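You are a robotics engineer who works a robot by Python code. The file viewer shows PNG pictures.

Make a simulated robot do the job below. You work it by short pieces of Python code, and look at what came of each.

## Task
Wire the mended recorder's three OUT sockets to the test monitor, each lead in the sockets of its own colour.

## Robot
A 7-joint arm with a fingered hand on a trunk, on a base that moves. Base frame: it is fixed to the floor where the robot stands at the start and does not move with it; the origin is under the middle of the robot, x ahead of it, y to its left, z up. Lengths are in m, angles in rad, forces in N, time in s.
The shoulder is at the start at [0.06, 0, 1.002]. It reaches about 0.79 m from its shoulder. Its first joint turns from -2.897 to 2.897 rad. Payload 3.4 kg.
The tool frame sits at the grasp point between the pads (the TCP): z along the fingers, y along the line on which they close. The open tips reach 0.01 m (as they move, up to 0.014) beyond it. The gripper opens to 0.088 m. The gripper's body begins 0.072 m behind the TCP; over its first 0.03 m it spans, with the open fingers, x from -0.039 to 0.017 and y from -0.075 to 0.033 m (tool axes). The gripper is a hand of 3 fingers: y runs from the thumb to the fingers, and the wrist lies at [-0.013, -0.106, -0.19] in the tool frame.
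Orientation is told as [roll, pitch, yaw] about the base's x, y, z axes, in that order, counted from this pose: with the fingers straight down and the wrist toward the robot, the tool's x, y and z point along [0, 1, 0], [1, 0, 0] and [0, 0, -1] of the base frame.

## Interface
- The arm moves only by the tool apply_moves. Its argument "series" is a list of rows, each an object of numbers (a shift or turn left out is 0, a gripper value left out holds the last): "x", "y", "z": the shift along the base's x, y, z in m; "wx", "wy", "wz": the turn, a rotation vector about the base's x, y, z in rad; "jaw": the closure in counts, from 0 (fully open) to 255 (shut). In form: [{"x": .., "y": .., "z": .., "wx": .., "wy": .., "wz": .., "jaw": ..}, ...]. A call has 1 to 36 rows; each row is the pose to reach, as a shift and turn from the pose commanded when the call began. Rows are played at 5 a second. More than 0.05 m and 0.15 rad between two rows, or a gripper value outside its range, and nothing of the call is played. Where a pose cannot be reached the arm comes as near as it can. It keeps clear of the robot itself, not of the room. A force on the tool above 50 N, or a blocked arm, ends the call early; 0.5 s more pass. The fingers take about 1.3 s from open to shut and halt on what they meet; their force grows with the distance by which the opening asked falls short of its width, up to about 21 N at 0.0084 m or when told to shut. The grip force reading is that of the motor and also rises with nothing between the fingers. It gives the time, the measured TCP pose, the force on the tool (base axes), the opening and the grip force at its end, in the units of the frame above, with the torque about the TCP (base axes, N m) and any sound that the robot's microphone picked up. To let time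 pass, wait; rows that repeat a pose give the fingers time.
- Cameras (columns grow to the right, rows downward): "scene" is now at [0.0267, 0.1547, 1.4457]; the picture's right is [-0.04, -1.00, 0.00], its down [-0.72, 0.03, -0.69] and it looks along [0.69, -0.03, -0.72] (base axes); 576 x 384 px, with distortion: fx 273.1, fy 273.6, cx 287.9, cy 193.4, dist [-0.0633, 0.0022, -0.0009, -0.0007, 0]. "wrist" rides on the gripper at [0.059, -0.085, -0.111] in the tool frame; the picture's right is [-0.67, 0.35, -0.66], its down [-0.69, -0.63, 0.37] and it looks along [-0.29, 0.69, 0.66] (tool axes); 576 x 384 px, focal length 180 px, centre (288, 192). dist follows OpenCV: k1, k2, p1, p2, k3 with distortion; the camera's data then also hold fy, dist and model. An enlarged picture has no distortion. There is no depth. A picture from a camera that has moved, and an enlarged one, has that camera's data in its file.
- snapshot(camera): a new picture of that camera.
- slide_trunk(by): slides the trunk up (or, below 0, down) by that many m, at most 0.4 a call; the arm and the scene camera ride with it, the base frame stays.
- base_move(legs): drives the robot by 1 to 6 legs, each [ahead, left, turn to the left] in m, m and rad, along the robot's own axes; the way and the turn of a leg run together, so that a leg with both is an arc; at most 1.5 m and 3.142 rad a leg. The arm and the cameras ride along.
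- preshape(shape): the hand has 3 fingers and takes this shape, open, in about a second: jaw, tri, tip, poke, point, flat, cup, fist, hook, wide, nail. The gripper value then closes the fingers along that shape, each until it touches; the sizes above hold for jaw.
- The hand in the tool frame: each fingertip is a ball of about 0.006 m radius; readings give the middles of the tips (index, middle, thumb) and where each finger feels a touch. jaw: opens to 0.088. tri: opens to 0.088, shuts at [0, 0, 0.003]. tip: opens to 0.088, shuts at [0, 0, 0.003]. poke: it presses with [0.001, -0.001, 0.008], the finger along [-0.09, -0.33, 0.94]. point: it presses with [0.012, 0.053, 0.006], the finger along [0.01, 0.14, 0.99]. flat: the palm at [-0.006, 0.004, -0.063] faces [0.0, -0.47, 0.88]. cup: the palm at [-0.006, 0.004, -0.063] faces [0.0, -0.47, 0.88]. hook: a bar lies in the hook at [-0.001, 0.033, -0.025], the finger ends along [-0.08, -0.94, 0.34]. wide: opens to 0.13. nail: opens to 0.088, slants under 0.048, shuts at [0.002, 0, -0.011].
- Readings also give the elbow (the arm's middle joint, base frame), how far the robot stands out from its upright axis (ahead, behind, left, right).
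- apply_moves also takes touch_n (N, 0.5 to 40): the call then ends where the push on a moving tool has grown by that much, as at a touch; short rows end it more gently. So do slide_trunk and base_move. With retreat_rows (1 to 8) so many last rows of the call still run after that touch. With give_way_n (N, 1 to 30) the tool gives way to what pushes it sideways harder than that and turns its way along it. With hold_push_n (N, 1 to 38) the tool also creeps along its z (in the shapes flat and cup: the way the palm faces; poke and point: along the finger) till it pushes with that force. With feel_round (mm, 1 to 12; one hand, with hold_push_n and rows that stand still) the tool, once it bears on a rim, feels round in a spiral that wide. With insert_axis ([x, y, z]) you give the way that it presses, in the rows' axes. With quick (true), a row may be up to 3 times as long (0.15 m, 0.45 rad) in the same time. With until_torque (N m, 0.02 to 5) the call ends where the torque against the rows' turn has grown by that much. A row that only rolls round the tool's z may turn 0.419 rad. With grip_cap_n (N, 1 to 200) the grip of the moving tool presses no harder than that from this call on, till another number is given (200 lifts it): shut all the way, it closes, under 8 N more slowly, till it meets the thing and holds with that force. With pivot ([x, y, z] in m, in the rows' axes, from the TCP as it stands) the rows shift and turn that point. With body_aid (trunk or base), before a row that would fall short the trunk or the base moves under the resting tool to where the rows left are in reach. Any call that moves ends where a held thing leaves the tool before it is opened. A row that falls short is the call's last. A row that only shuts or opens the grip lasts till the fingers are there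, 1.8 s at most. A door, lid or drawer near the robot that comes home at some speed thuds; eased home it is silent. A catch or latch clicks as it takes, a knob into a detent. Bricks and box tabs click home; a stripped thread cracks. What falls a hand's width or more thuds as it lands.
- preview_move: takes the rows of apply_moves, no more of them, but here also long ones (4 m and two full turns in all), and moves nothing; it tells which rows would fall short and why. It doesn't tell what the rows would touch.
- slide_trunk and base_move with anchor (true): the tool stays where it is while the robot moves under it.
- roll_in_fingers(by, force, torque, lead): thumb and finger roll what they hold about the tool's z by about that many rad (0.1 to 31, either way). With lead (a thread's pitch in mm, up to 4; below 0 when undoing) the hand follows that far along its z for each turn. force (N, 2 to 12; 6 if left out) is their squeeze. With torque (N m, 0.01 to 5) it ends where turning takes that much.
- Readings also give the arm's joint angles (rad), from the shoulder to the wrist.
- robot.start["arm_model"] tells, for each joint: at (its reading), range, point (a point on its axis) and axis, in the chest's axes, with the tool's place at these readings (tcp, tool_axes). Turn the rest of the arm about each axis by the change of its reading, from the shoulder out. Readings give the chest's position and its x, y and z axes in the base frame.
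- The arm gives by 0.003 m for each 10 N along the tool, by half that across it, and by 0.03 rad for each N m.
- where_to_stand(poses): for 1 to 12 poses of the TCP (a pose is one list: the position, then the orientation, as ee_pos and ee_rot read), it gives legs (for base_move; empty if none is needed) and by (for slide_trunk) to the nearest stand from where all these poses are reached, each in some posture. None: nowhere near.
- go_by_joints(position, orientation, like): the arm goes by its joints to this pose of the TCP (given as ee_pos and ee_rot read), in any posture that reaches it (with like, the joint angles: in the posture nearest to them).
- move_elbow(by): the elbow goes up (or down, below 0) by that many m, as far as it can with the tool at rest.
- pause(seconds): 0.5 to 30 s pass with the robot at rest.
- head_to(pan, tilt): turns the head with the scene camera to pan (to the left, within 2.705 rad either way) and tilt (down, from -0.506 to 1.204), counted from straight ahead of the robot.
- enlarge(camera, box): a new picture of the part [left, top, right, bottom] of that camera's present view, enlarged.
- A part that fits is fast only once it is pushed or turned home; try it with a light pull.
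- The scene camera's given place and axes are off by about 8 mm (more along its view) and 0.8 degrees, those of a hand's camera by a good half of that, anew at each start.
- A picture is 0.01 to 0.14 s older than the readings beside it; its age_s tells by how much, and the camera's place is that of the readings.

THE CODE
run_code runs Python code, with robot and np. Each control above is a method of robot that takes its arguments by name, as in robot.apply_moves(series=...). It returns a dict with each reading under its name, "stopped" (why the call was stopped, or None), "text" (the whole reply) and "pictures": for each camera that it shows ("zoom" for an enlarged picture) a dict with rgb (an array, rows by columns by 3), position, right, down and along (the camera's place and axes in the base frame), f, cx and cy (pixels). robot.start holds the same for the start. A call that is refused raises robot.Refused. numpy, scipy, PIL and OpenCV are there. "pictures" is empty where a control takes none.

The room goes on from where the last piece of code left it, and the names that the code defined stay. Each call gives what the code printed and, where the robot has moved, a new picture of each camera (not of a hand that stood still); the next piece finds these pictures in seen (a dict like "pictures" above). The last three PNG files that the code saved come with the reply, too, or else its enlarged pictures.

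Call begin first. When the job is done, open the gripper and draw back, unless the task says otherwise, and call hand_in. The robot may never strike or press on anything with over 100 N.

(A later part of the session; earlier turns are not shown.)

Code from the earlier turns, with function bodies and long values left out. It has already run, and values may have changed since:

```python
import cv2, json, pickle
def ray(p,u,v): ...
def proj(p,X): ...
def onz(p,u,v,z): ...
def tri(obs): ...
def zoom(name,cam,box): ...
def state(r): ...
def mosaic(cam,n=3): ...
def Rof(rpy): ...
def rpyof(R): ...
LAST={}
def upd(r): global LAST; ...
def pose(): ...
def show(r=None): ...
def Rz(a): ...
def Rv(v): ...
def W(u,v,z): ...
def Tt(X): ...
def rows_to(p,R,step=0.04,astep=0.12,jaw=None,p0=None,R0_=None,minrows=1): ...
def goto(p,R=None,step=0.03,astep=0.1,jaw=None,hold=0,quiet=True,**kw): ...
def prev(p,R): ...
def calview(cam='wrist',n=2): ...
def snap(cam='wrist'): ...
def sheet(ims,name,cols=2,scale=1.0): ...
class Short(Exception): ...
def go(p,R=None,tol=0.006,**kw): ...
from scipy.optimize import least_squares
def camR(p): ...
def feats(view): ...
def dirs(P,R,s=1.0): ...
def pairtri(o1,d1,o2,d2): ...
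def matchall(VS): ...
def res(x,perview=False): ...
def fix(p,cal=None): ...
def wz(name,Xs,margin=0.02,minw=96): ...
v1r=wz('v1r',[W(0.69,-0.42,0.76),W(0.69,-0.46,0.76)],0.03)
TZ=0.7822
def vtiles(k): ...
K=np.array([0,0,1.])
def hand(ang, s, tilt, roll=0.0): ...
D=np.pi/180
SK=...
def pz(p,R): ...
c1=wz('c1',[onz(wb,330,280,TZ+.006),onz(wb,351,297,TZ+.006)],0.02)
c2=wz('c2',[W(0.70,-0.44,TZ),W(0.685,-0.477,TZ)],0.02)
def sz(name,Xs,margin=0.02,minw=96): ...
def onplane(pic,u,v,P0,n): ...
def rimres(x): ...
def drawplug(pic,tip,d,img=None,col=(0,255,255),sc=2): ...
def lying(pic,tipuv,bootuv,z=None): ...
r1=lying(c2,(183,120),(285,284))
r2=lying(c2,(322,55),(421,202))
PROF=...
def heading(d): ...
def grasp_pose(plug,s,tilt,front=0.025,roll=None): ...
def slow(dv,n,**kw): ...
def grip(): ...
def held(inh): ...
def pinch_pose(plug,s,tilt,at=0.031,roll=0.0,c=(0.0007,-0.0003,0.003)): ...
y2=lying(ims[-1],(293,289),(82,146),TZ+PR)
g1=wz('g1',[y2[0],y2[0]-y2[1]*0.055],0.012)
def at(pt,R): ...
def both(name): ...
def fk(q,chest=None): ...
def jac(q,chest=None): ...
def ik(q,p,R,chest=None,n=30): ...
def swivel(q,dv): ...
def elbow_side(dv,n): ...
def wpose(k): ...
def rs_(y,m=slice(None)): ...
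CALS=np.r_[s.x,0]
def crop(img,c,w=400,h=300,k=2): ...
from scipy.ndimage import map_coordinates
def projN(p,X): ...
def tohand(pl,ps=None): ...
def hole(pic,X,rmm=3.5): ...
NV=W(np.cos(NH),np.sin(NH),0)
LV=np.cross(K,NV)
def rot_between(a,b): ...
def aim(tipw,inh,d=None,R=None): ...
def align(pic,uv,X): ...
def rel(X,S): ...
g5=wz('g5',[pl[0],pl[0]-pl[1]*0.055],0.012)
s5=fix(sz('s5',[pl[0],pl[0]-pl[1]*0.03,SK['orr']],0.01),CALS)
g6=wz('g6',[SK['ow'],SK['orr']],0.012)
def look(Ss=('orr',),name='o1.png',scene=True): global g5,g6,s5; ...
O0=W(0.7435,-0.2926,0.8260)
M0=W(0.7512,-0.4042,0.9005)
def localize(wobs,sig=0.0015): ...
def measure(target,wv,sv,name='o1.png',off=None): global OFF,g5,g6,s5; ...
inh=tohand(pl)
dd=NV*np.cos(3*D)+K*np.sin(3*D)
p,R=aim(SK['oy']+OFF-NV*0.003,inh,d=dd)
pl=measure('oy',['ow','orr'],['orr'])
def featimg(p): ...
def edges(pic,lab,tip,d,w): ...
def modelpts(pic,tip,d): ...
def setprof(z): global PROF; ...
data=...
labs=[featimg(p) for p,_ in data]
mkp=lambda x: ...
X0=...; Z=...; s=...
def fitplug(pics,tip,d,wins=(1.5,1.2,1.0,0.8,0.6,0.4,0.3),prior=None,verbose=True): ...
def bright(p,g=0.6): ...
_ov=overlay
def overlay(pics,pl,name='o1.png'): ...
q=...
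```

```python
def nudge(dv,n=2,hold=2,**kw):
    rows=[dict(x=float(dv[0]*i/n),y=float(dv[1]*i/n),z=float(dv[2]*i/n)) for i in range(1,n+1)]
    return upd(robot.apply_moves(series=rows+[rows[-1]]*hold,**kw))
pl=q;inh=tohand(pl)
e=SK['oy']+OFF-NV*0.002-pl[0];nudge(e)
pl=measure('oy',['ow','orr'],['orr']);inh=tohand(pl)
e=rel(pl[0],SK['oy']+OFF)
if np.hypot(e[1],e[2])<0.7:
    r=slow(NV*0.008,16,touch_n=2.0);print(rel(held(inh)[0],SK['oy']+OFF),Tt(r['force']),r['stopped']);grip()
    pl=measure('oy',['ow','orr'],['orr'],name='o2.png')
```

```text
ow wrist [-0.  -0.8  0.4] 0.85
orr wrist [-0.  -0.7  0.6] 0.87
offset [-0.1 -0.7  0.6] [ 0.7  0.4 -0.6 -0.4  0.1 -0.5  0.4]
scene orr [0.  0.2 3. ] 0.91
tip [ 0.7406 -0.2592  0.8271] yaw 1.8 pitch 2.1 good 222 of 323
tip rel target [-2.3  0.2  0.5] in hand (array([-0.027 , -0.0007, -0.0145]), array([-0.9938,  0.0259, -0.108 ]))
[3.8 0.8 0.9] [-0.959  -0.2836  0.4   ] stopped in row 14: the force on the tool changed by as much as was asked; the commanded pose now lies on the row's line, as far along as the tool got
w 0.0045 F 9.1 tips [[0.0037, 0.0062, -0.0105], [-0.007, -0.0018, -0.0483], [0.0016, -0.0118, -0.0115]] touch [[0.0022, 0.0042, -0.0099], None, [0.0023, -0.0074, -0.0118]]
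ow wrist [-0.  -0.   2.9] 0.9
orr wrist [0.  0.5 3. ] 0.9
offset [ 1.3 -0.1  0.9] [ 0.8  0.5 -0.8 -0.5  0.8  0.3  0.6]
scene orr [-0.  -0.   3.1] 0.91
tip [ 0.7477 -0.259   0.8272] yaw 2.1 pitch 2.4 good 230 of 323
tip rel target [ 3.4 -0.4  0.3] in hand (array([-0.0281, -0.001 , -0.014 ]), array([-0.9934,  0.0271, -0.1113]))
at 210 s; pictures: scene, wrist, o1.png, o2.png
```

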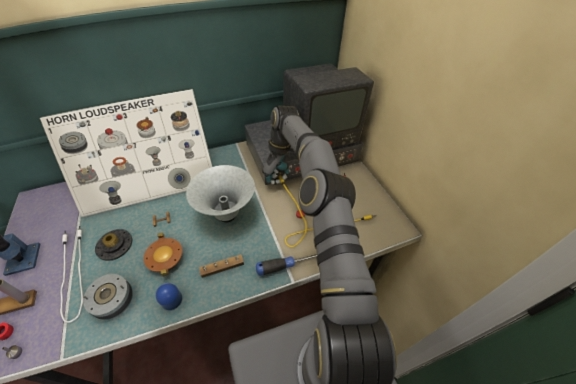

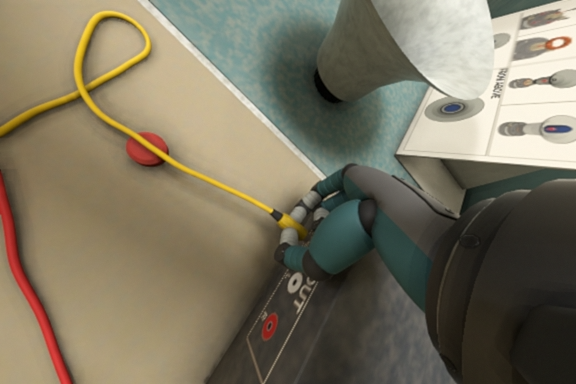

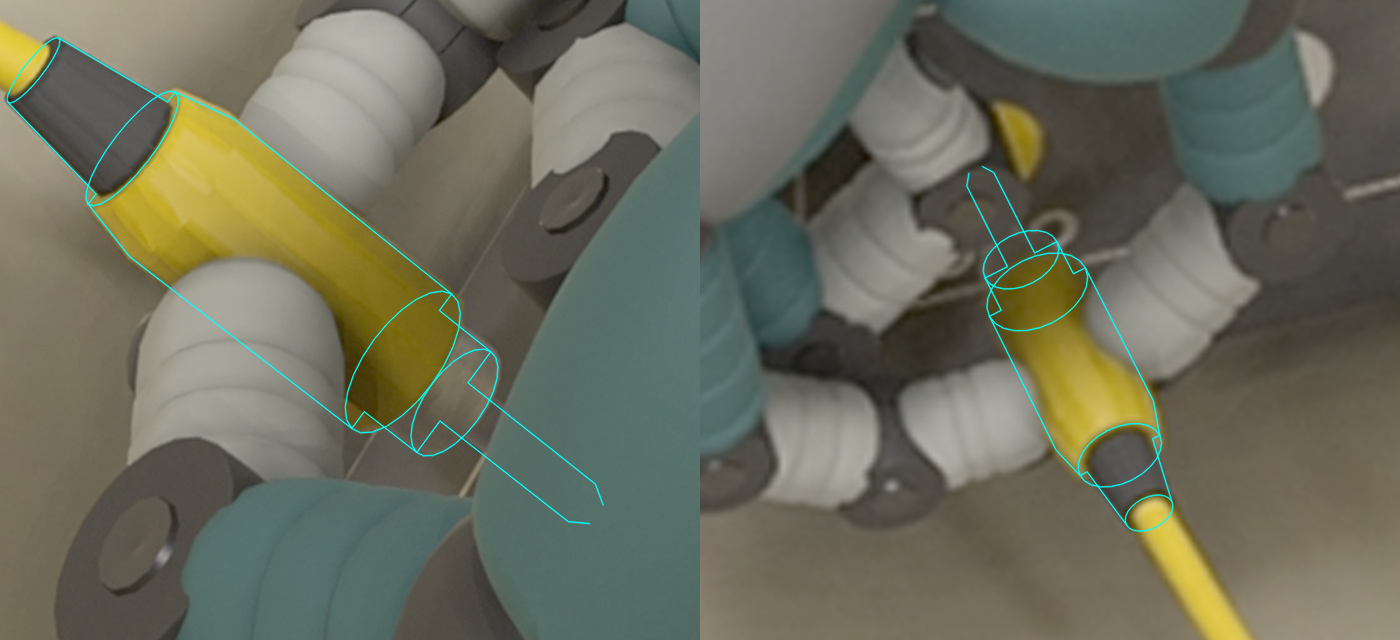

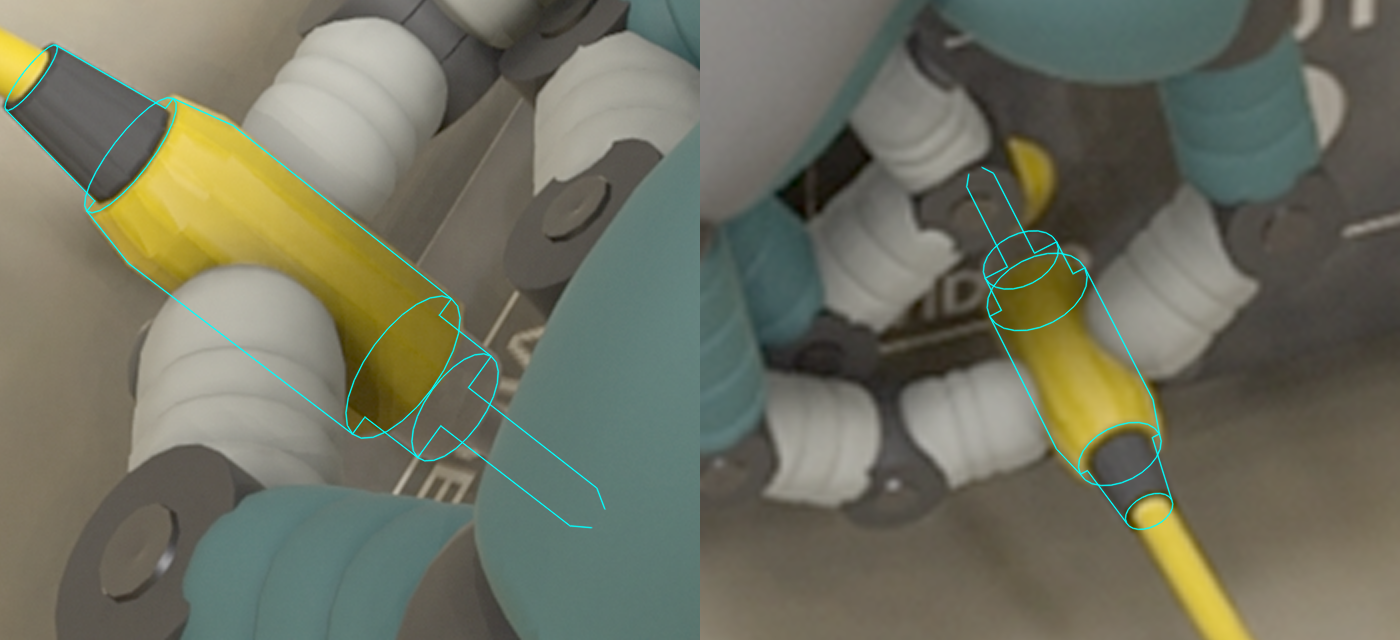

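```python
inh=tohand(pl)
r=slow(NV*0.005,12,touch_n=5.0);print(rel(held(inh)[0],SK['oy']+OFF),Tt(r['force']),Tt(r['ft_torque']),r['stopped']);grip()
r=upd(robot.pause(seconds=1));print(Tt(r['force']),Tt(r['ft_torque']))
pl=measure('oy',['ow','orr'],['orr'],name='o2.png');sheet([bright(s5)],'s.png',1,2)
```

```text
[ 3.9 -2.4  0.7] [-3.4416  0.2128 -0.2   ] [ 0.0085 -0.1205  0.08  ] stopped in row 9: the force on the tool changed by as much as was asked; the commanded pose now lies on the row's line, as far along as the tool got
w 0.0045 F 8.7 tips [[0.0037, 0.0062, -0.0105], [-0.007, -0.0018, -0.0483], [0.0016, -0.0118, -0.0115]] touch [[0.0027, 0.0044, -0.0101], None, [0.0025, -0.0068, -0.0112]]
[-6.554  -0.1235 -0.7   ] [-0.0359 -0.1253  0.1   ]
ow wrist [ 0.   0.1 -0.7] 0.86
orr wrist [ 0.   0.1 -0.6] 0.86
offset [-0.   0.1 -0.6] [ 0.6  0.3 -0.6 -0.3 -0.   0.1 -0.4]
scene orr [0.  0.5 2.7] 0.86
tip [ 0.7478 -0.2624  0.8255] yaw -0.9 pitch 2.3 good 180 of 323
tip rel target [ 4.9 -4.   0.1] in hand (array([-0.0278, -0.0012, -0.0111]), array([-0.9962, -0.0215, -0.0843]))
at 213 s; pictures: scene, wrist, o2.png, s.png
```

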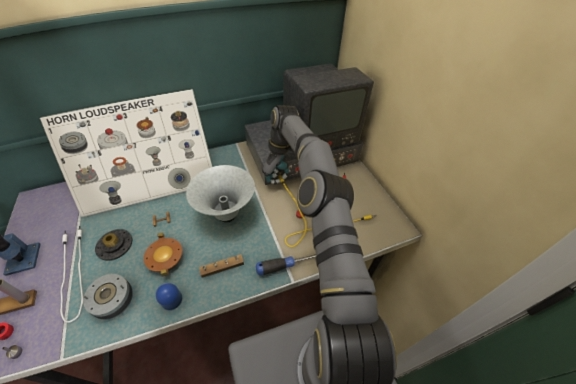

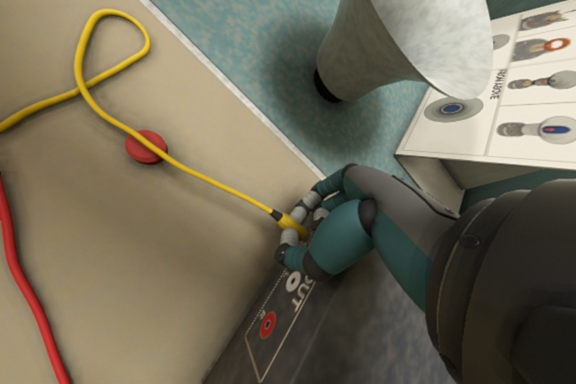

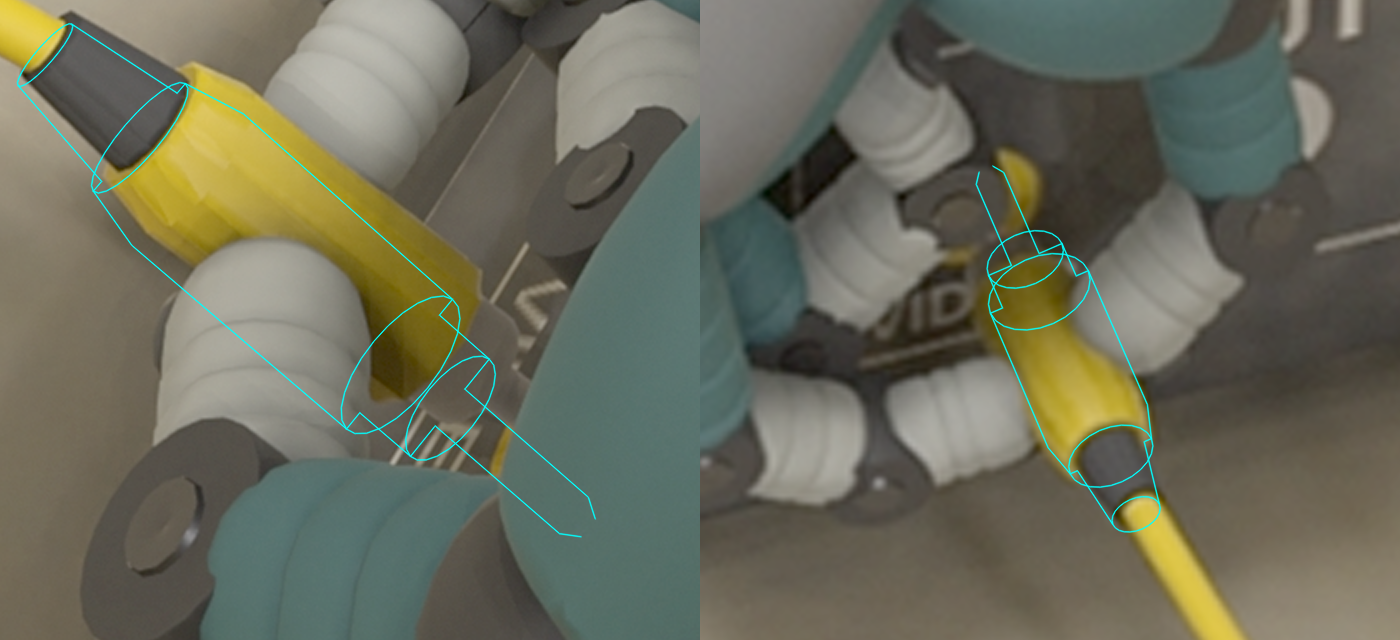

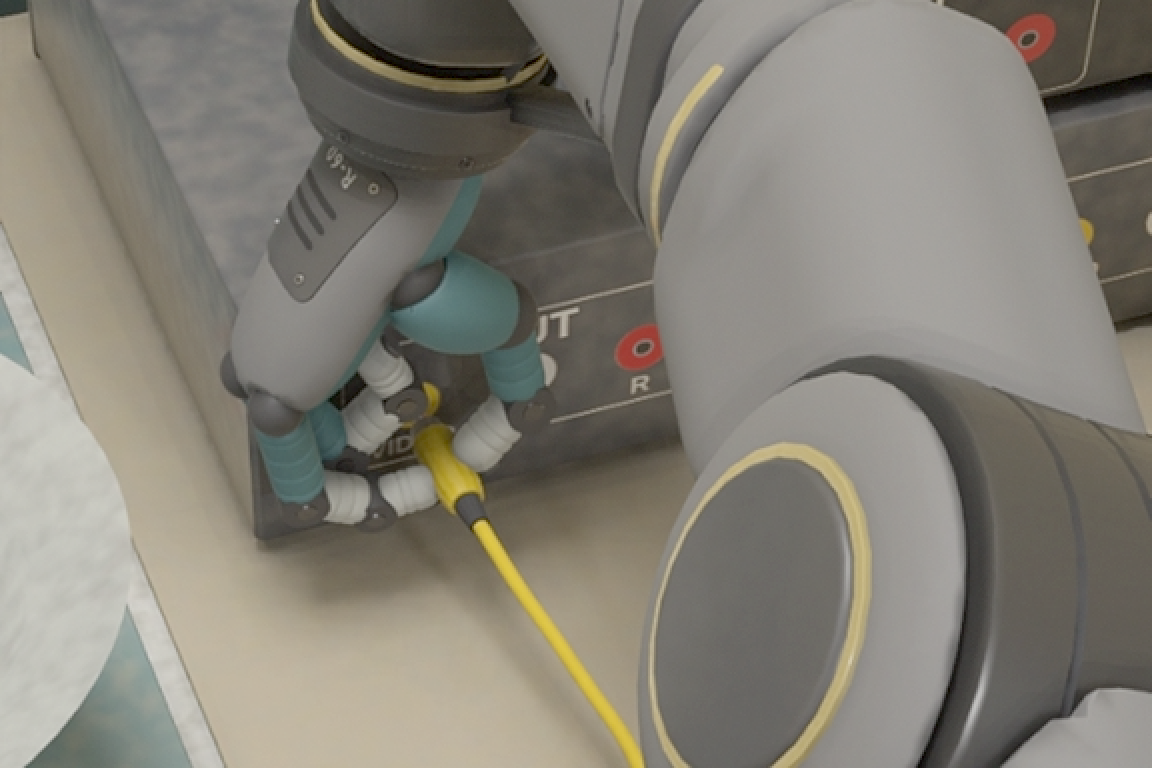

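```python
print(LAST['text'])
g7=wz('g7',[pose()[0]+pose()[1]@[-0.01,0.01,-0.035]],0.02)
sheet([bright(g7),bright(g5)],'s.png',1,2)
def camframe(pl,pic):
    R=np.array([pic['right'],pic['down'],pic['along']]);return R@(pl[0]-pic['position']),R@pl[1]
def fromcam(c,pic):
    R=np.array([pic['right'],pic['down'],pic['along']]).T;return pic['position']+R@c[0],R@c[1]
p,R=pose();print('cam in tool',R.T@(g5['raw']['position']-p),R.T@(g7['raw']['position']-p))
```

```text
t: 213.3
ee_pos: [0.7668, 0.0022, 0.8162]
ee_rot: [0.05, 0.44, 1.916]
force: [-6.1, -2.4, -0.7]
mean force: [-4.18, -1.32, -0.22]
ft_torque: [0.01, -0.13, 0.1]
width: 0.0046
finger_force: 9.1
shape: nail
fingertips: [[0.0037, 0.0062, -0.0105], [-0.007, -0.0018, -0.0483], [0.0016, -0.0118, -0.0115]]
touch: [[0.0029, 0.0039, -0.0104], -, [0.0022, -0.0067, -0.01]]
joint angles: [0.316, 1.258, 0.545, 0.555, -0.318, 1.452, -1.597]
elbow: [0.4953, -0.0842, 1.0553]
trunk travel left (down, up): [-0.476, 0.114]
robot x, y, heading: [0.1771, -0.1375, 0.355]
stands out: [0.658, 0.279, 0.271, 0.279]
chest position: [0.1797, -0.1345, 1.0026]
chest axes: [[0.9367, 0.35, 0.0004], [-0.35, 0.9367, -0.0003], [-0.0005, 0.0002, 1.0]]
head pan, tilt: [-0.349, 0.848]
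stops so far: 1
cam in tool [ 0.0598 -0.0828 -0.1103] [ 0.0598 -0.0828 -0.1103]
at 213 s; pictures: s.png
```

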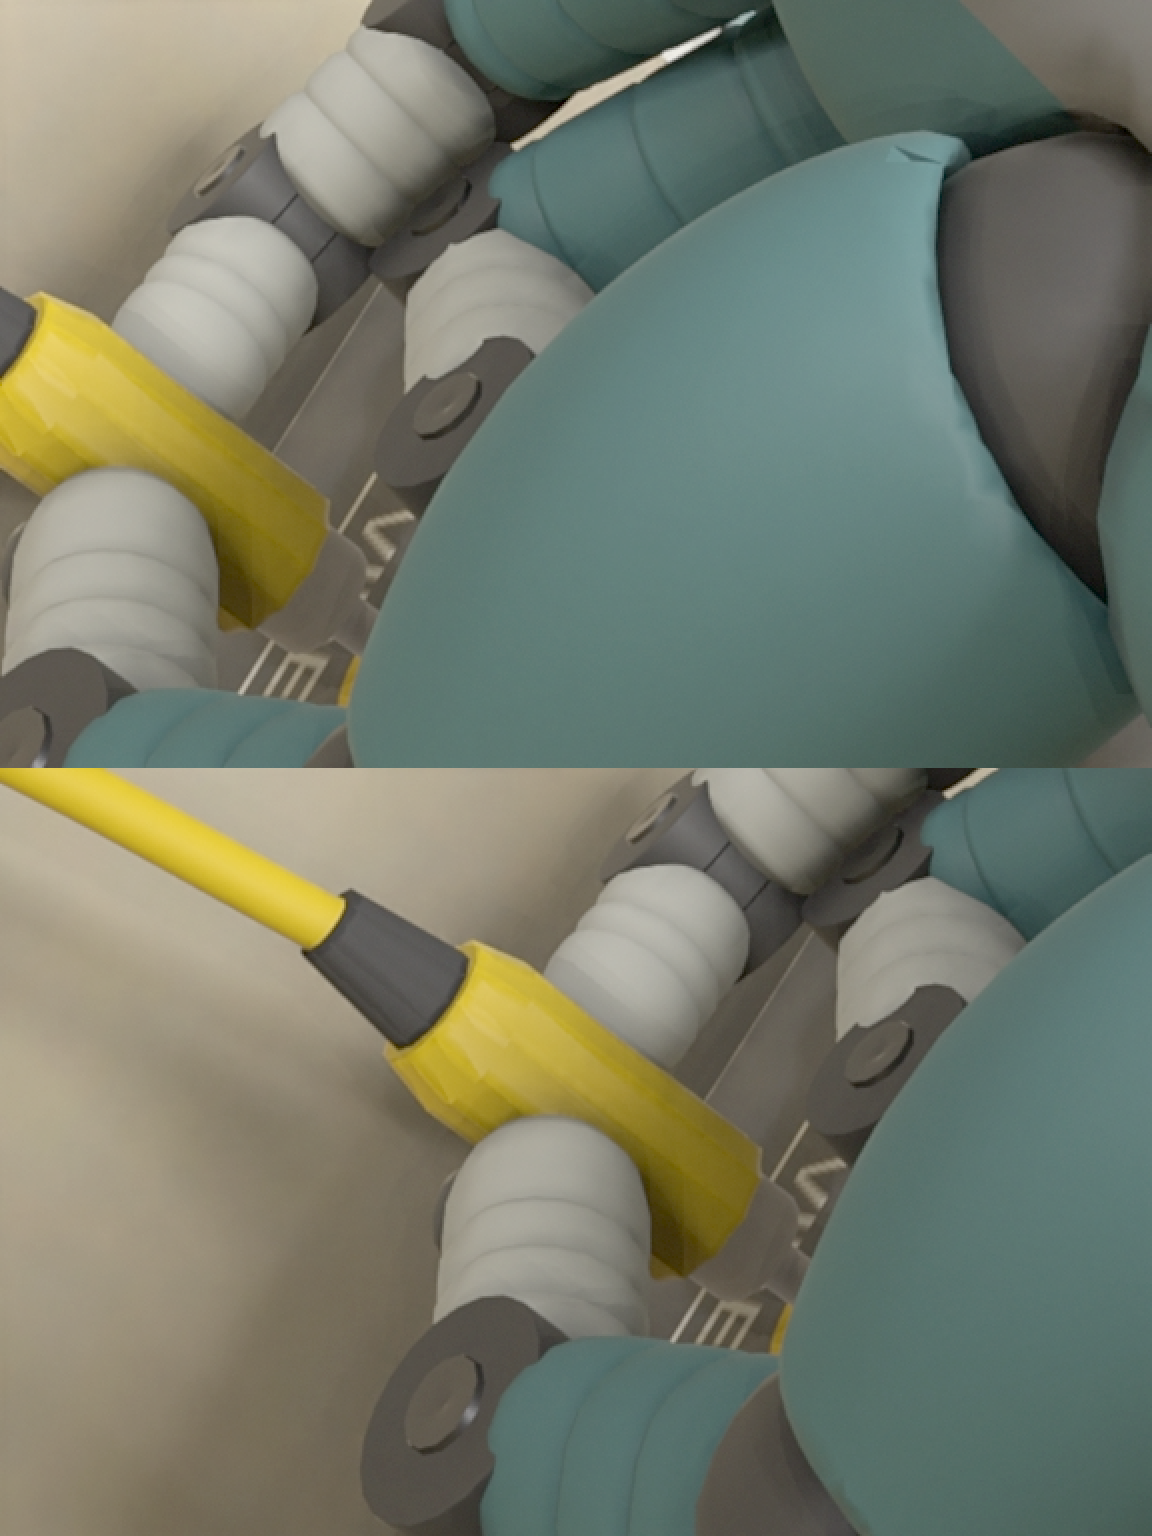

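```python
def meas2(target,wv,sv=(),name='o1.png',show_=True):
    # plug guess is carried in the wrist camera's own frame
    global g5,s5,g6,OFF,INC
    wobs=[]
    for k in wv:
        g6=wz('g6',[SK[k]],0.012);Y,c,uv=hole(g6,SK[k])
        if c>0.72: wobs.append((g6,uv,SK[k]))
        else: print(k,'poor',c)
    if wobs: OFF,f=localize(wobs)
    w=fix(snap());pl=fromcam(INC,w)
    g5=wz('g5',[pl[0],pl[0]-pl[1]*0.055],0.012);pics=[g5]
    if sv:
        s5=fix(sz('s5',[pl[0],pl[0]-pl[1]*0.03]+[SK[k] for k in sv],0.01),CALS)
        hs=[(hole(s5,SK[k]+K*0.002),k) for k in sv];(Y,c,uv),k=max(hs,key=lambda h:h[0][1])
        if c>0.72: s5=align(s5,uv,SK[k]+OFF);pics.append(s5)
        else: print('scene poor',c)
    pl=fitplug(pics,*pl);INC=camframe(pl,g5)
    if show_: overlay(pics,pl,name)
    print('off',rel(OFF,0*OFF),len(wobs),'TIP rel',rel(pl[0],SK[target]+OFF),'dir in hand',tohand(pl)[1]);return pl
def pinch(): 
    t=np.array(LAST['fingertips']);return (t[0]+t[2])/2
def turn_about(w,pt_tool,dv=np.zeros(3),n=6,**kw):
    R=pose()[1];rows=[dict(wx=float(w[0]*i/n),wy=float(w[1]*i/n),wz=float(w[2]*i/n),x=float(dv[0]*i/n),y=float(dv[1]*i/n),z=float(dv[2]*i/n)) for i in range(1,n+1)]
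    return upd(robot.apply_moves(series=rows+[rows[-1]]*2,pivot=(R@pt_tool).tolist(),**kw))
def mf(): return Tt(LAST.get('mean force',LAST['force'])).round(1),Tt(LAST['ft_torque']).round(2)
q=fitplug([g5],pl[0]+LV*0.003+K*0.001,NV,wins=(2.5,2,1.5,1,0.6,0.4));INC=camframe(q,g5);print(rel(q[0],SK['oy']+OFF))
for k in range(2):
    r=turn_about(-pose()[1][:,1]*7*D,pinch());print(mf(),r['stopped']);grip()
    pl=meas2('oy',['ow','orr'],['orr'],name=f'o{k+1}.png')
```

```text
tip [ 0.7474 -0.2586  0.8259] yaw 2.8 pitch 1.5 good 113 of 164
[ 4.5 -0.2  0.5]
(array([-2.3, -0. , -0.6]), array([-0.05, -0.01, -0.02])) None
w 0.0046 F 8.7 tips [[0.0037, 0.0062, -0.0105], [-0.007, -0.0018, -0.0483], [0.0016, -0.0118, -0.0115]] touch [[0.0026, 0.0042, -0.0093], None, [0.0023, -0.0062, -0.011]]
tip [ 0.7488 -0.2596  0.8261] yaw 2.8 pitch 0.3 good 229 of 323
off [ 1.6 -1.  -0.9] 2 TIP rel [ 4.3 -0.1  1. ] dir in hand [-0.9976  0.0529  0.044 ]
(array([-1.5, -0.8, -1. ]), array([-0.01, -0.01, -0.02])) None
w 0.0046 F 9.1 tips [[0.0037, 0.0062, -0.0105], [-0.007, -0.0018, -0.0483], [0.0007, -0.0122, -0.0107]] touch [[0.0033, 0.0036, -0.0099], None, [0.0018, -0.0074, -0.0108]]
tip [ 0.748  -0.2583  0.8267] yaw 2.7 pitch 2.1 good 221 of 323
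off [ 0.8  0.4 -0.5] 2 TIP rel [ 4.3 -0.2  1.1] dir in hand [-0.9907  0.0348  0.1318]
at 217 s; pictures: scene, wrist, o1.png, o2.png
```

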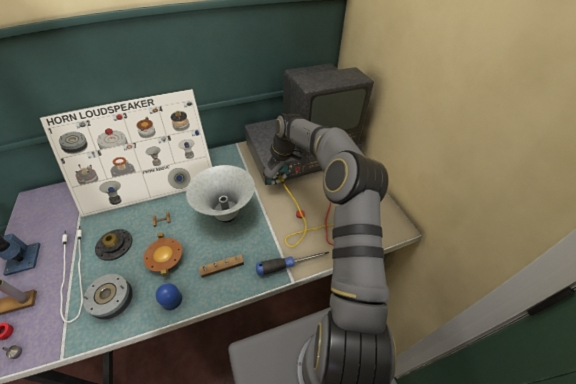

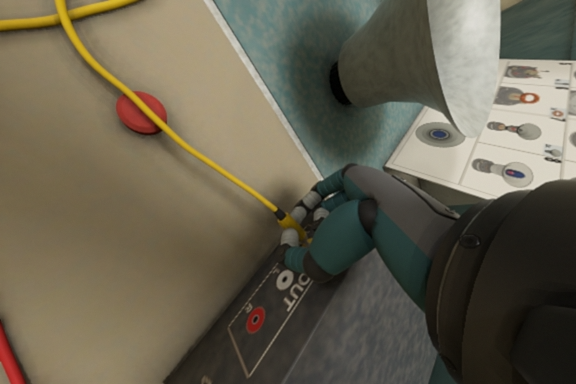

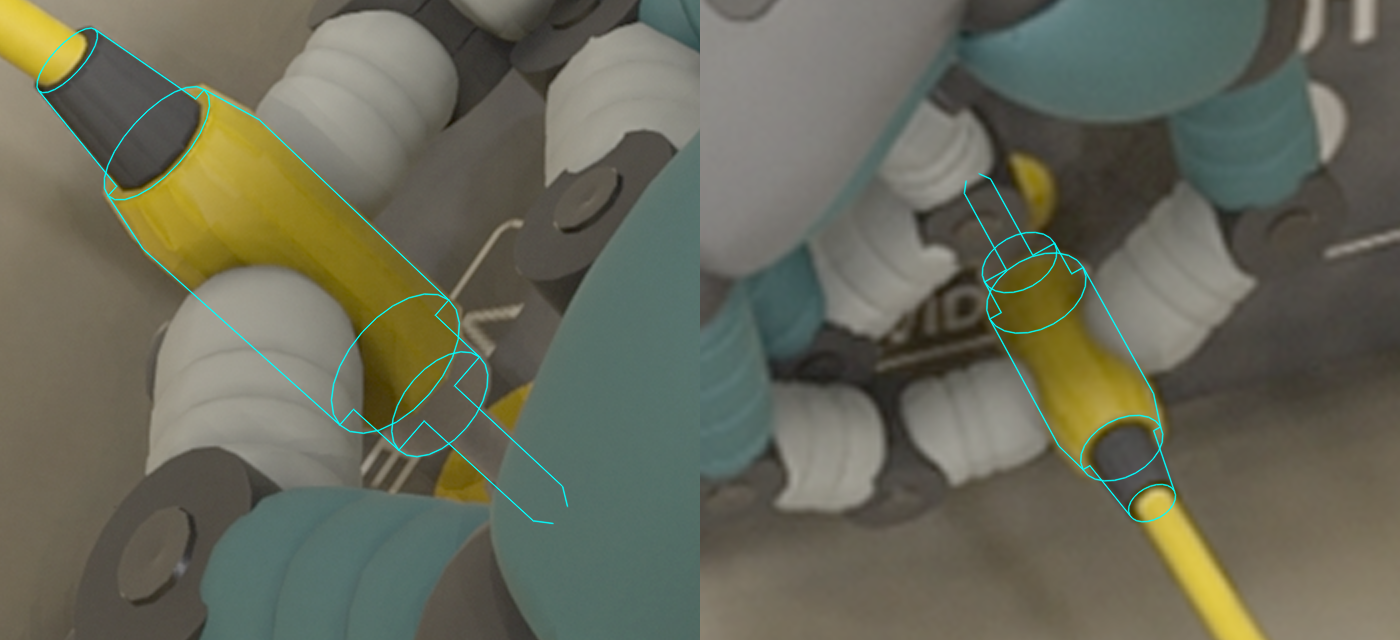

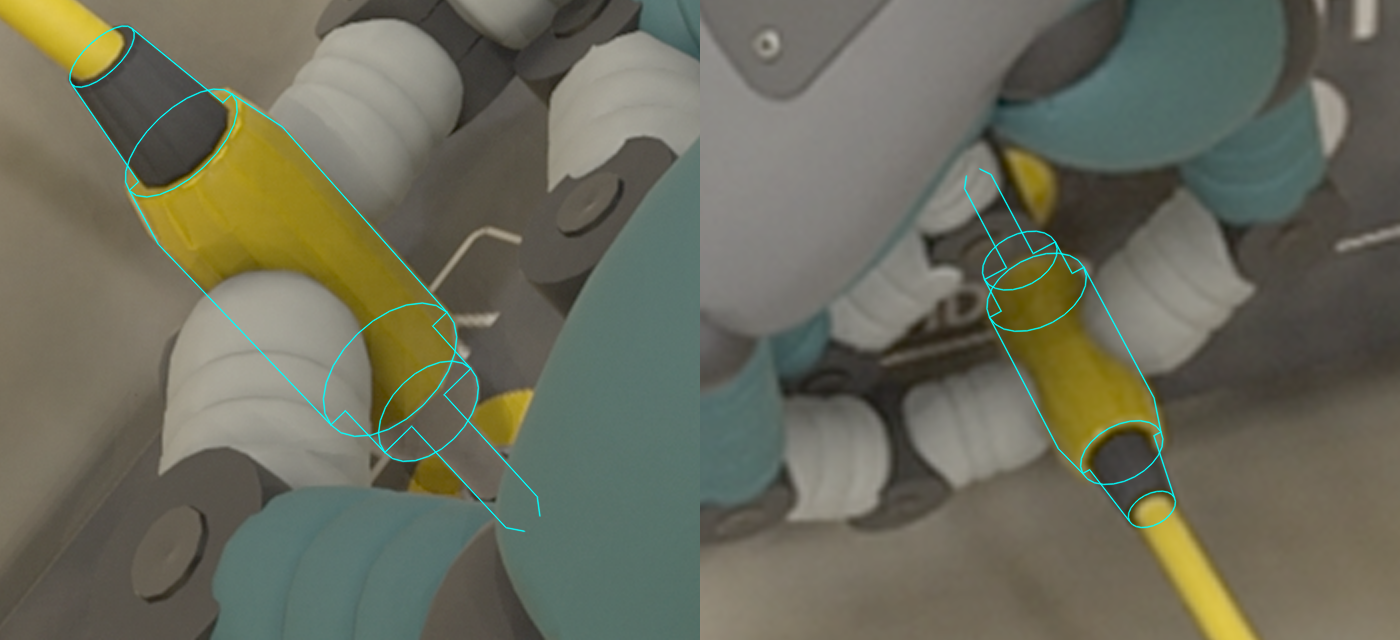

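```python
def guess_turn(w,pt_tool):
    # the plug stays put in the room while the camera turns
    global INC
    return None
for k in range(2):
    w0_=fix(snap());plw=fromcam(INC,w0_)
    r=turn_about(-pose()[1][:,1]*7.5*D,pinch());print(mf(),r['stopped'])
    pl=meas2('oy',['ow','orr'],[],show_=False)
r=slow(NV*0.006,12,touch_n=7.0);print(Tt(r['force']),r['stopped']);r=upd(robot.pause(seconds=0.6));print(mf());grip()
pl=meas2('oy',['ow','orr'],['orr'])
```

```text
(array([-2.5,  0. , -1.5]), array([-0.01,  0.01,  0.  ])) None
tip [ 0.7488 -0.2574  0.8255] yaw 3.2 pitch 1.2 good 113 of 164
off [ 0.5  0.4 -0.5] 2 TIP rel [ 5.4  0.7 -0. ] dir in hand [-0.9609  0.0552  0.2715]
(array([-1.1,  0.1, -1.5]), array([0.02, 0.02, 0.  ])) None
tip [ 0.7481 -0.2578  0.8258] yaw 3.4 pitch -0.4 good 113 of 164
off [ 0.2 -0.1 -0.5] 2 TIP rel [4.9 0.8 0.3] dir in hand [-0.9065  0.0667  0.4169]
[-6.0962 -0.6138 -1.9   ] None
(array([-5.6,  0.1, -2. ]), array([-0.  ,  0.02,  0.01]))
w 0.0049 F 9.0 tips [[0.0037, 0.0062, -0.0105], [-0.007, -0.0018, -0.0483], [0.0015, -0.0106, -0.0117]] touch [[0.0004, 0.0024, -0.008], None, [0.0026, -0.0063, -0.0108]]
tip [ 0.7506 -0.2574  0.8248] yaw 1.0 pitch 0.0 good 196 of 323
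off [ 0.2  0.7 -2.1] 2 TIP rel [7.5 0.4 0.8] dir in hand [-0.9029  0.0211  0.4294]
at 224 s; pictures: scene, wrist, o1.png
```

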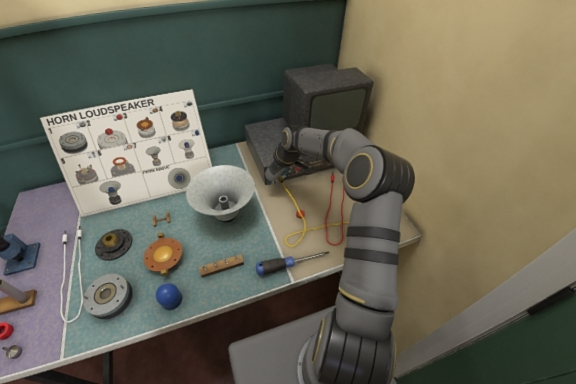

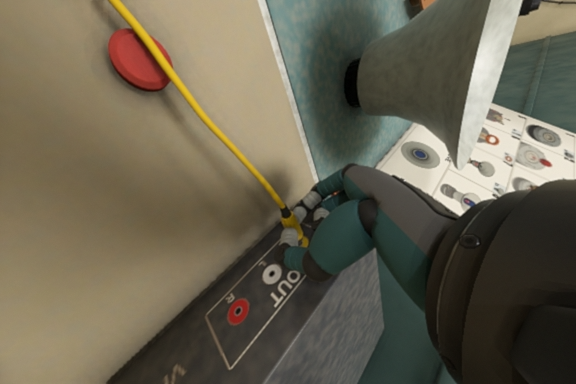

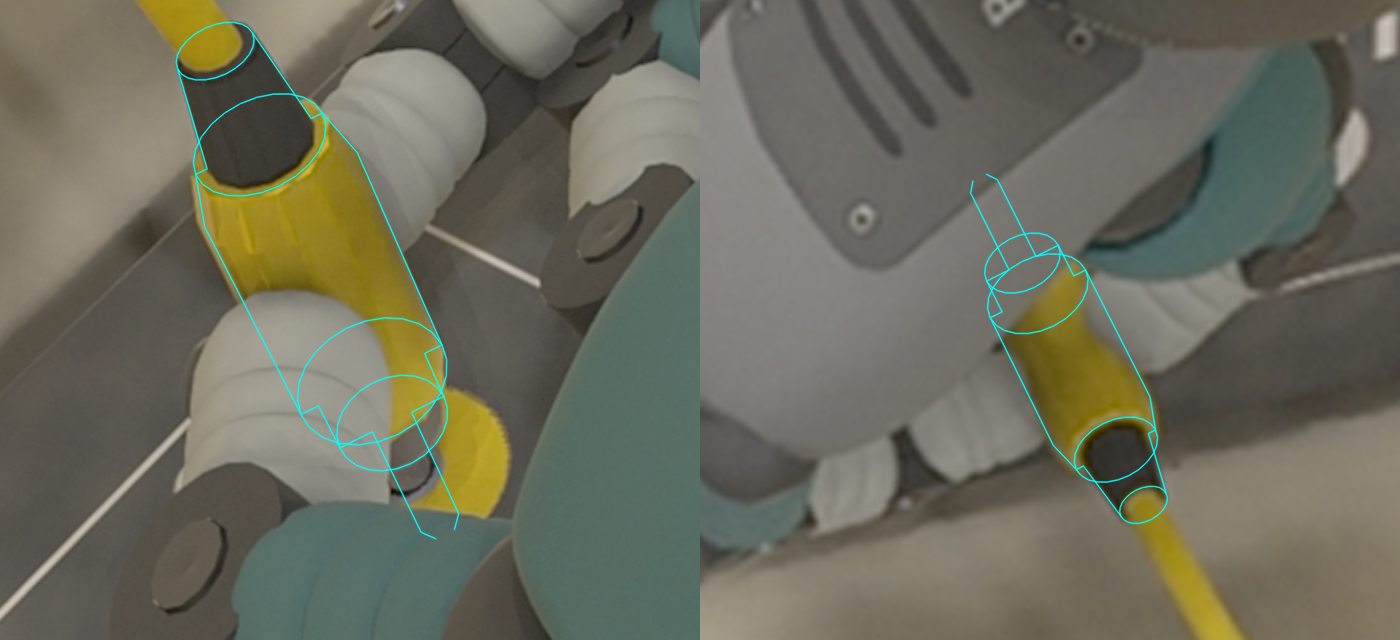

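```python
r=upd(robot.apply_moves(series=[dict(jaw=255,z=-0.0008)]*4,grip_cap_n=13));print(mf());grip()
for k in range(2):
    r=slow(NV*0.004,8,touch_n=7.0);print(r['stopped'],[l for l in r['text'].split('\n') if 'sound' in l or 'click' in l]);r=upd(robot.pause(seconds=0.6));print(mf());grip()
    pl=meas2('oy',['ow','orr'],[],name=f'o{k+1}.png')
```

```text
(array([-2.5, -1.3,  0.5]), array([ 0.02, -0.07, -0.04]))
w 0.0056 F 13.4 tips [[0.0056, 0.006, -0.0114], [-0.007, -0.0018, -0.0483], [0.0032, -0.0104, -0.0122]] touch [[0.0057, 0.0026, -0.0106], None, [0.003, -0.0076, -0.0125]]
stopped in row 8: the force on the tool changed by as much as was asked; the commanded pose now lies on the row's line, as far along as the tool got []
(array([-2.4,  0.7, -1.8]), array([-0.02,  0.03,  0.  ]))
w 0.0051 F 13.0 tips [[0.0036, 0.0066, -0.0099], [-0.007, -0.0018, -0.0483], [0.0032, -0.0104, -0.0122]] touch [[0.0013, 0.0025, -0.0079], None, [0.0024, -0.0073, -0.0117]]
tip [ 0.7527 -0.2582  0.8249] yaw 1.3 pitch 2.0 good 114 of 164
off [ 1.  -0.2 -1.8] 2 TIP rel [8.8 0.4 0.7] dir in hand [-0.9182  0.0095  0.3961]
stopped in row 8: the force on the tool changed by as much as was asked; the commanded pose now lies on the row's line, as far along as the tool got []
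(array([-3.5,  0.6, -1.3]), array([-0.03, -0.02,  0.01]))
w 0.0052 F 13.0 tips [[0.0036, 0.0066, -0.0099], [-0.007, -0.0018, -0.0483], [0.0032, -0.0104, -0.0122]] touch [[0.0023, 0.002, -0.0091], None, [0.0025, -0.0071, -0.0114]]
tip [ 0.7531 -0.2587  0.8259] yaw 1.4 pitch 1.2 good 113 of 164
off [ 1.1 -0.8 -1. ] 2 TIP rel [9.1 0.5 0.9] dir in hand [-0.9126  0.0182  0.4085]
at 230 s; pictures: scene, wrist, o1.png, o2.png
```

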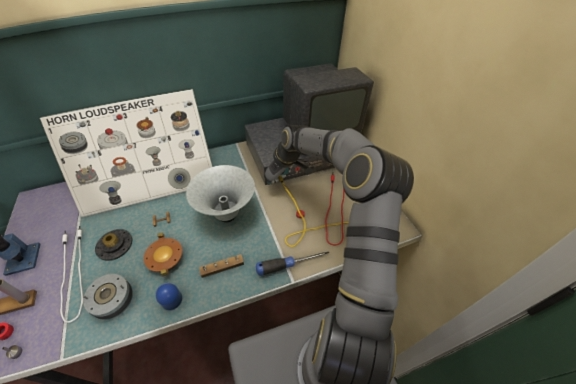

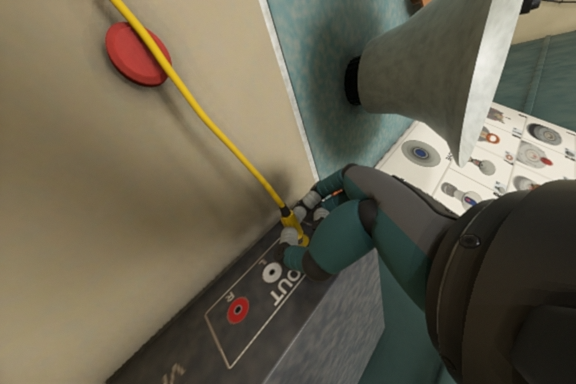

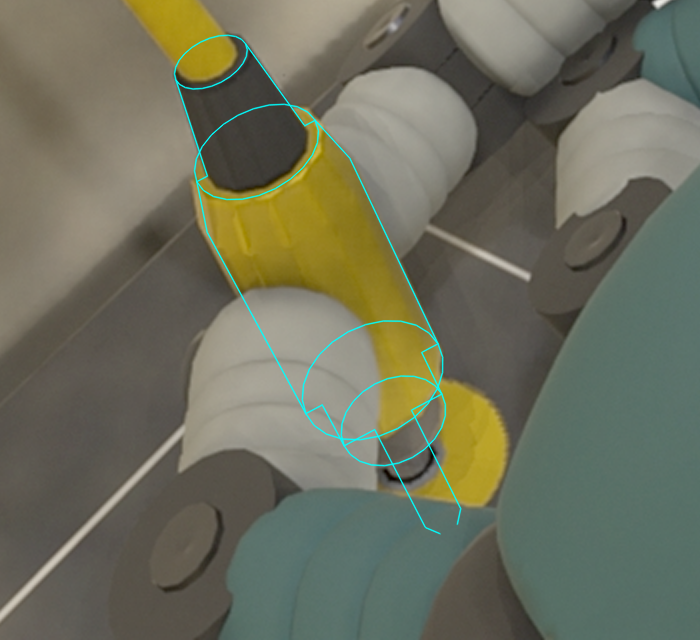

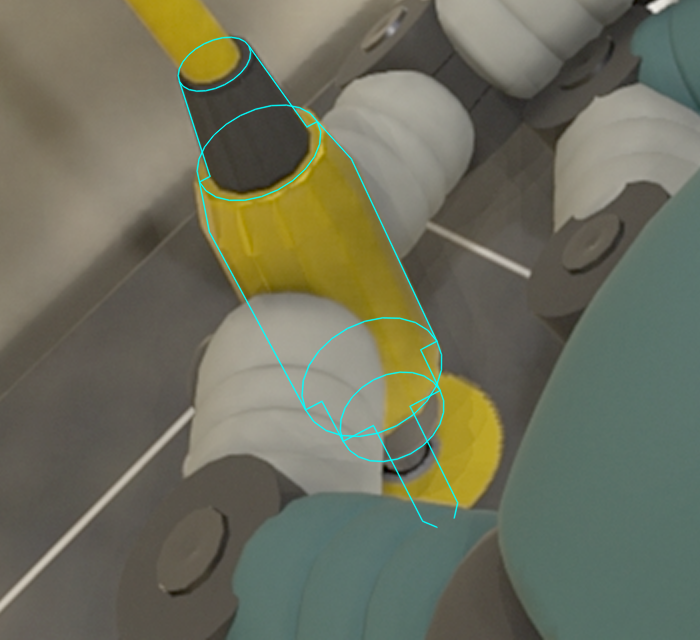

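```python
def snd(r): return [l for l in r['text'].split('\n') if any(w in l for w in('sound','click','heard','thud'))]
r=slow(NV*0.007,14,touch_n=13.0);print(r['stopped'],Tt(r['force']),snd(r));r=upd(robot.pause(seconds=0.6));print(mf(),snd(r));grip()
pl=meas2('oy',['ow','orr'],[],name='o1.png')
```

```text
None [-8.9297 -0.2003 -0.6   ] ['heard: snap']
(array([-8.8,  0.3, -0.9]), array([ 0.01, -0.07, -0.01])) []
w 0.0057 F 13.2 tips [[0.0036, 0.0066, -0.0099], [-0.007, -0.0018, -0.0483], [0.0032, -0.0104, -0.0122]] touch [[0.002, 0.0024, -0.0098], None, [0.003, -0.0072, -0.0125]]
tip [ 0.7571 -0.2584  0.8262] yaw 1.4 pitch 2.2 good 116 of 164
off [ 1.5 -0.6 -0.8] 2 TIP rel [12.7  0.6  1. ] dir in hand [-0.9185  0.0106  0.3952]
at 234 s; pictures: scene, wrist, o1.png
```

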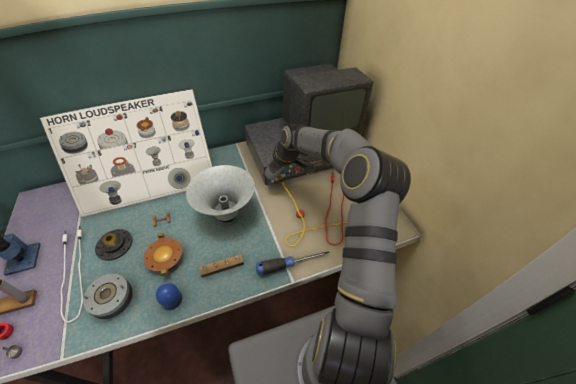

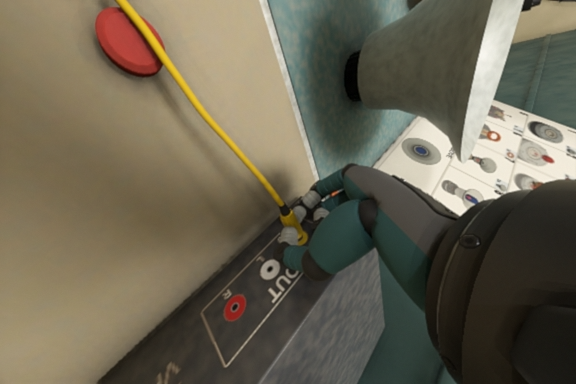

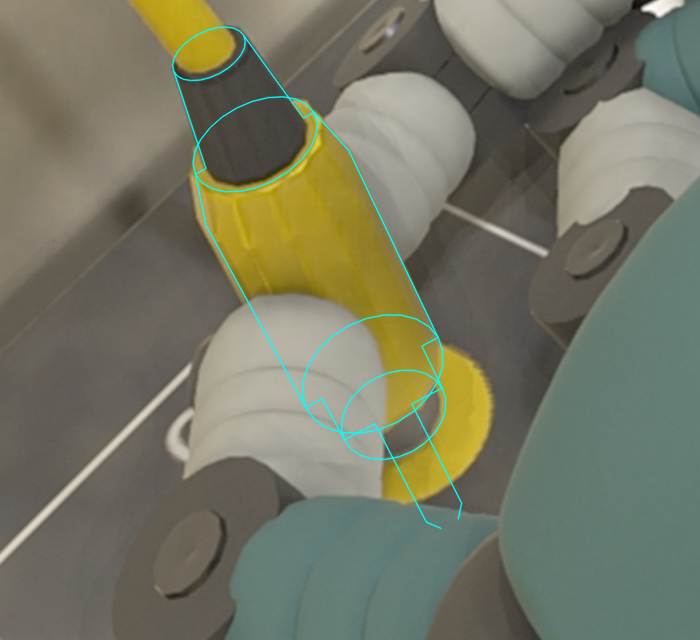

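```python
r=slow(NV*0.0025,6,touch_n=6.0);print(r['stopped'],Tt(r['force']),snd(r));r=upd(robot.pause(seconds=0.6));print(mf(),snd(r))
pl=meas2('oy',['ow','orr'],[],name='o1.png')
def unload(target=0.0,n=4):
    for k in range(n):
        f=np.array(LAST['mean force']) if 'mean force' in LAST else np.array(upd(robot.pause(seconds=0.6))['mean force'])
        e=f-NV*target
        if np.linalg.norm(e)<1.0: break
        nudge(e*0.00025,n=2,hold=3)
    print('force',mf())
unload(0.0);unload(3.0)
pl=meas2('oy',['ow','orr'],[],name='o2.png');unload(0.0)
```

```text
None [-10.6998   0.7779  -2.4   ] []
(array([-10.9,   1.4,  -2.8]), array([ 0.01, -0.05, -0.02])) []
tip [ 0.7571 -0.259   0.8243] yaw 2.7 pitch -0.4 good 119 of 164
off [ 1.  -1.7 -2.8] 2 TIP rel [13.1  1.   1. ] dir in hand [-0.9048  0.0517  0.4227]
force (array([-0.7, -0.7,  0.1]), array([ 0.02, -0.02,  0.  ]))
force (array([ 2.6, -0.3,  0.4]), array([ 0.03, -0.  , -0.04]))
tip [ 0.756  -0.2558  0.8236] yaw 4.0 pitch -2.6 good 109 of 164
off [ 0.4  0.2 -0.6] 2 TIP rel [12.8  2.3 -1.8] dir in hand [-0.8903  0.0876  0.4469]
force (array([ 0.3, -0.5,  0.4]), array([-0.  ,  0.02,  0.01]))
at 245 s; pictures: scene, wrist, o1.png, o2.png
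```

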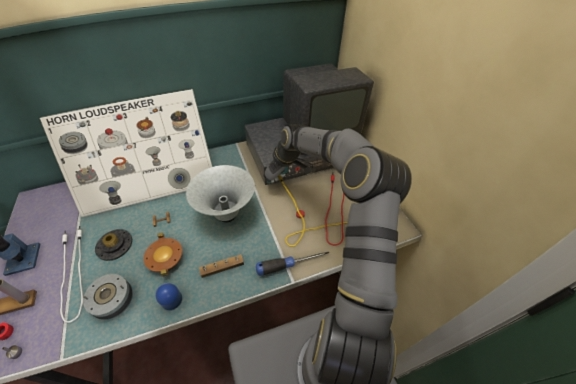

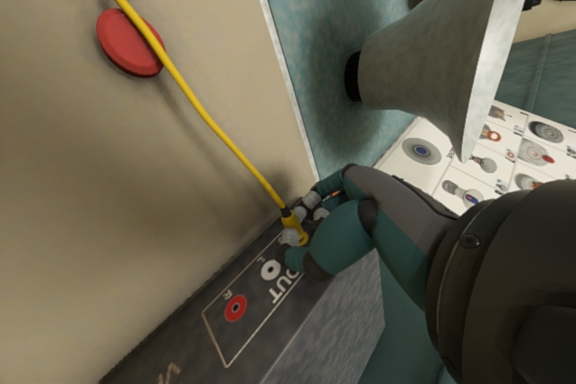

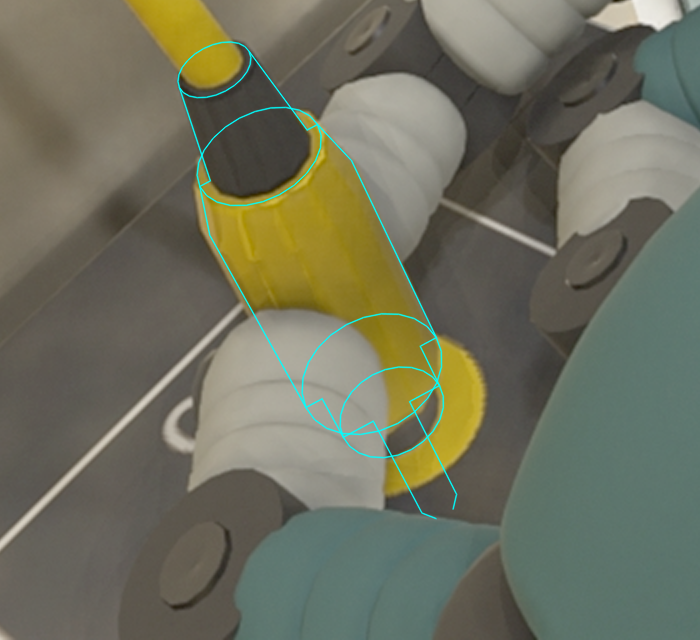

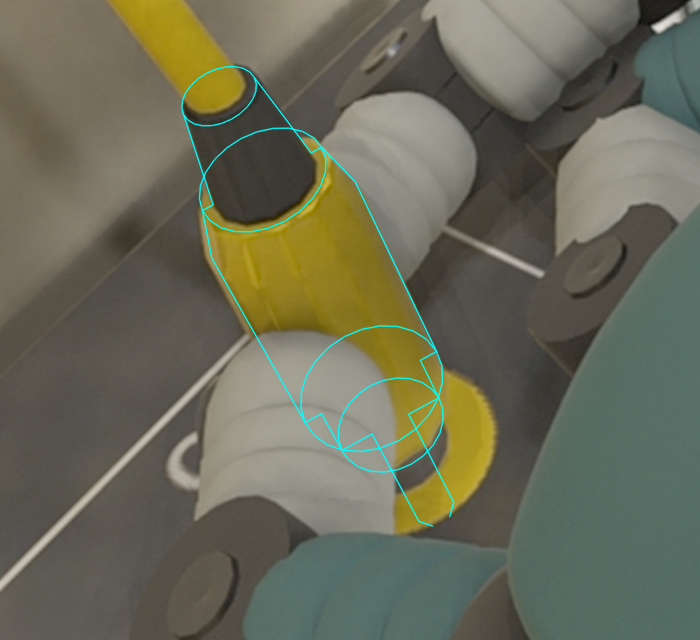

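```python
r=upd(robot.apply_moves(series=[dict(jaw=215),dict(jaw=200),dict(jaw=190),dict(jaw=190)]));grip();print(mf())
R=pose()[1]
r=slow(-R[:,2]*0.05,12,touch_n=3);print(r['stopped']);
if not r['stopped']:
    r=slow(-NV*0.04+K*0.04,5);show()
z1=wz('z1',[SK['oy'],SK['oy']-NV*0.04,SK['orr']],0.015);z2=sz('z2',[SK['oy'],W(0.5,-0.2,TZ),W(0.5,-0.5,TZ)],0.02)
```

```text
w 0.0222 F 0.1 tips [[0.0018, 0.0164, -0.0114], [-0.0074, -0.0033, -0.0396], [0.0007, -0.0167, -0.0119]] touch None
(array([ 0. , -0.1,  0.3]), array([-0.02,  0.02,  0.03]))
None
{'t': 251.3, 'ee_pos': [0.7161, 0.0055, 0.8968], 'ee_rot': [-0.456, 0.441, 1.918], 'force': [-0.9, 0.6, -0.4], 'ft_torque': [0.01, 0.03, 0.02], 'width': 0.0222, 'finger_force': 0.1, 'stopped': None, 'joint angles': [0.824, 0.569, 0.834, 1.66, -0.182, 0.738, -1.833], 'elbow': [0.3889, -0.1628, 1.2109]}
at 251 s; pictures: scene, wrist, 523_zoom.png, 525_zoom.png
```

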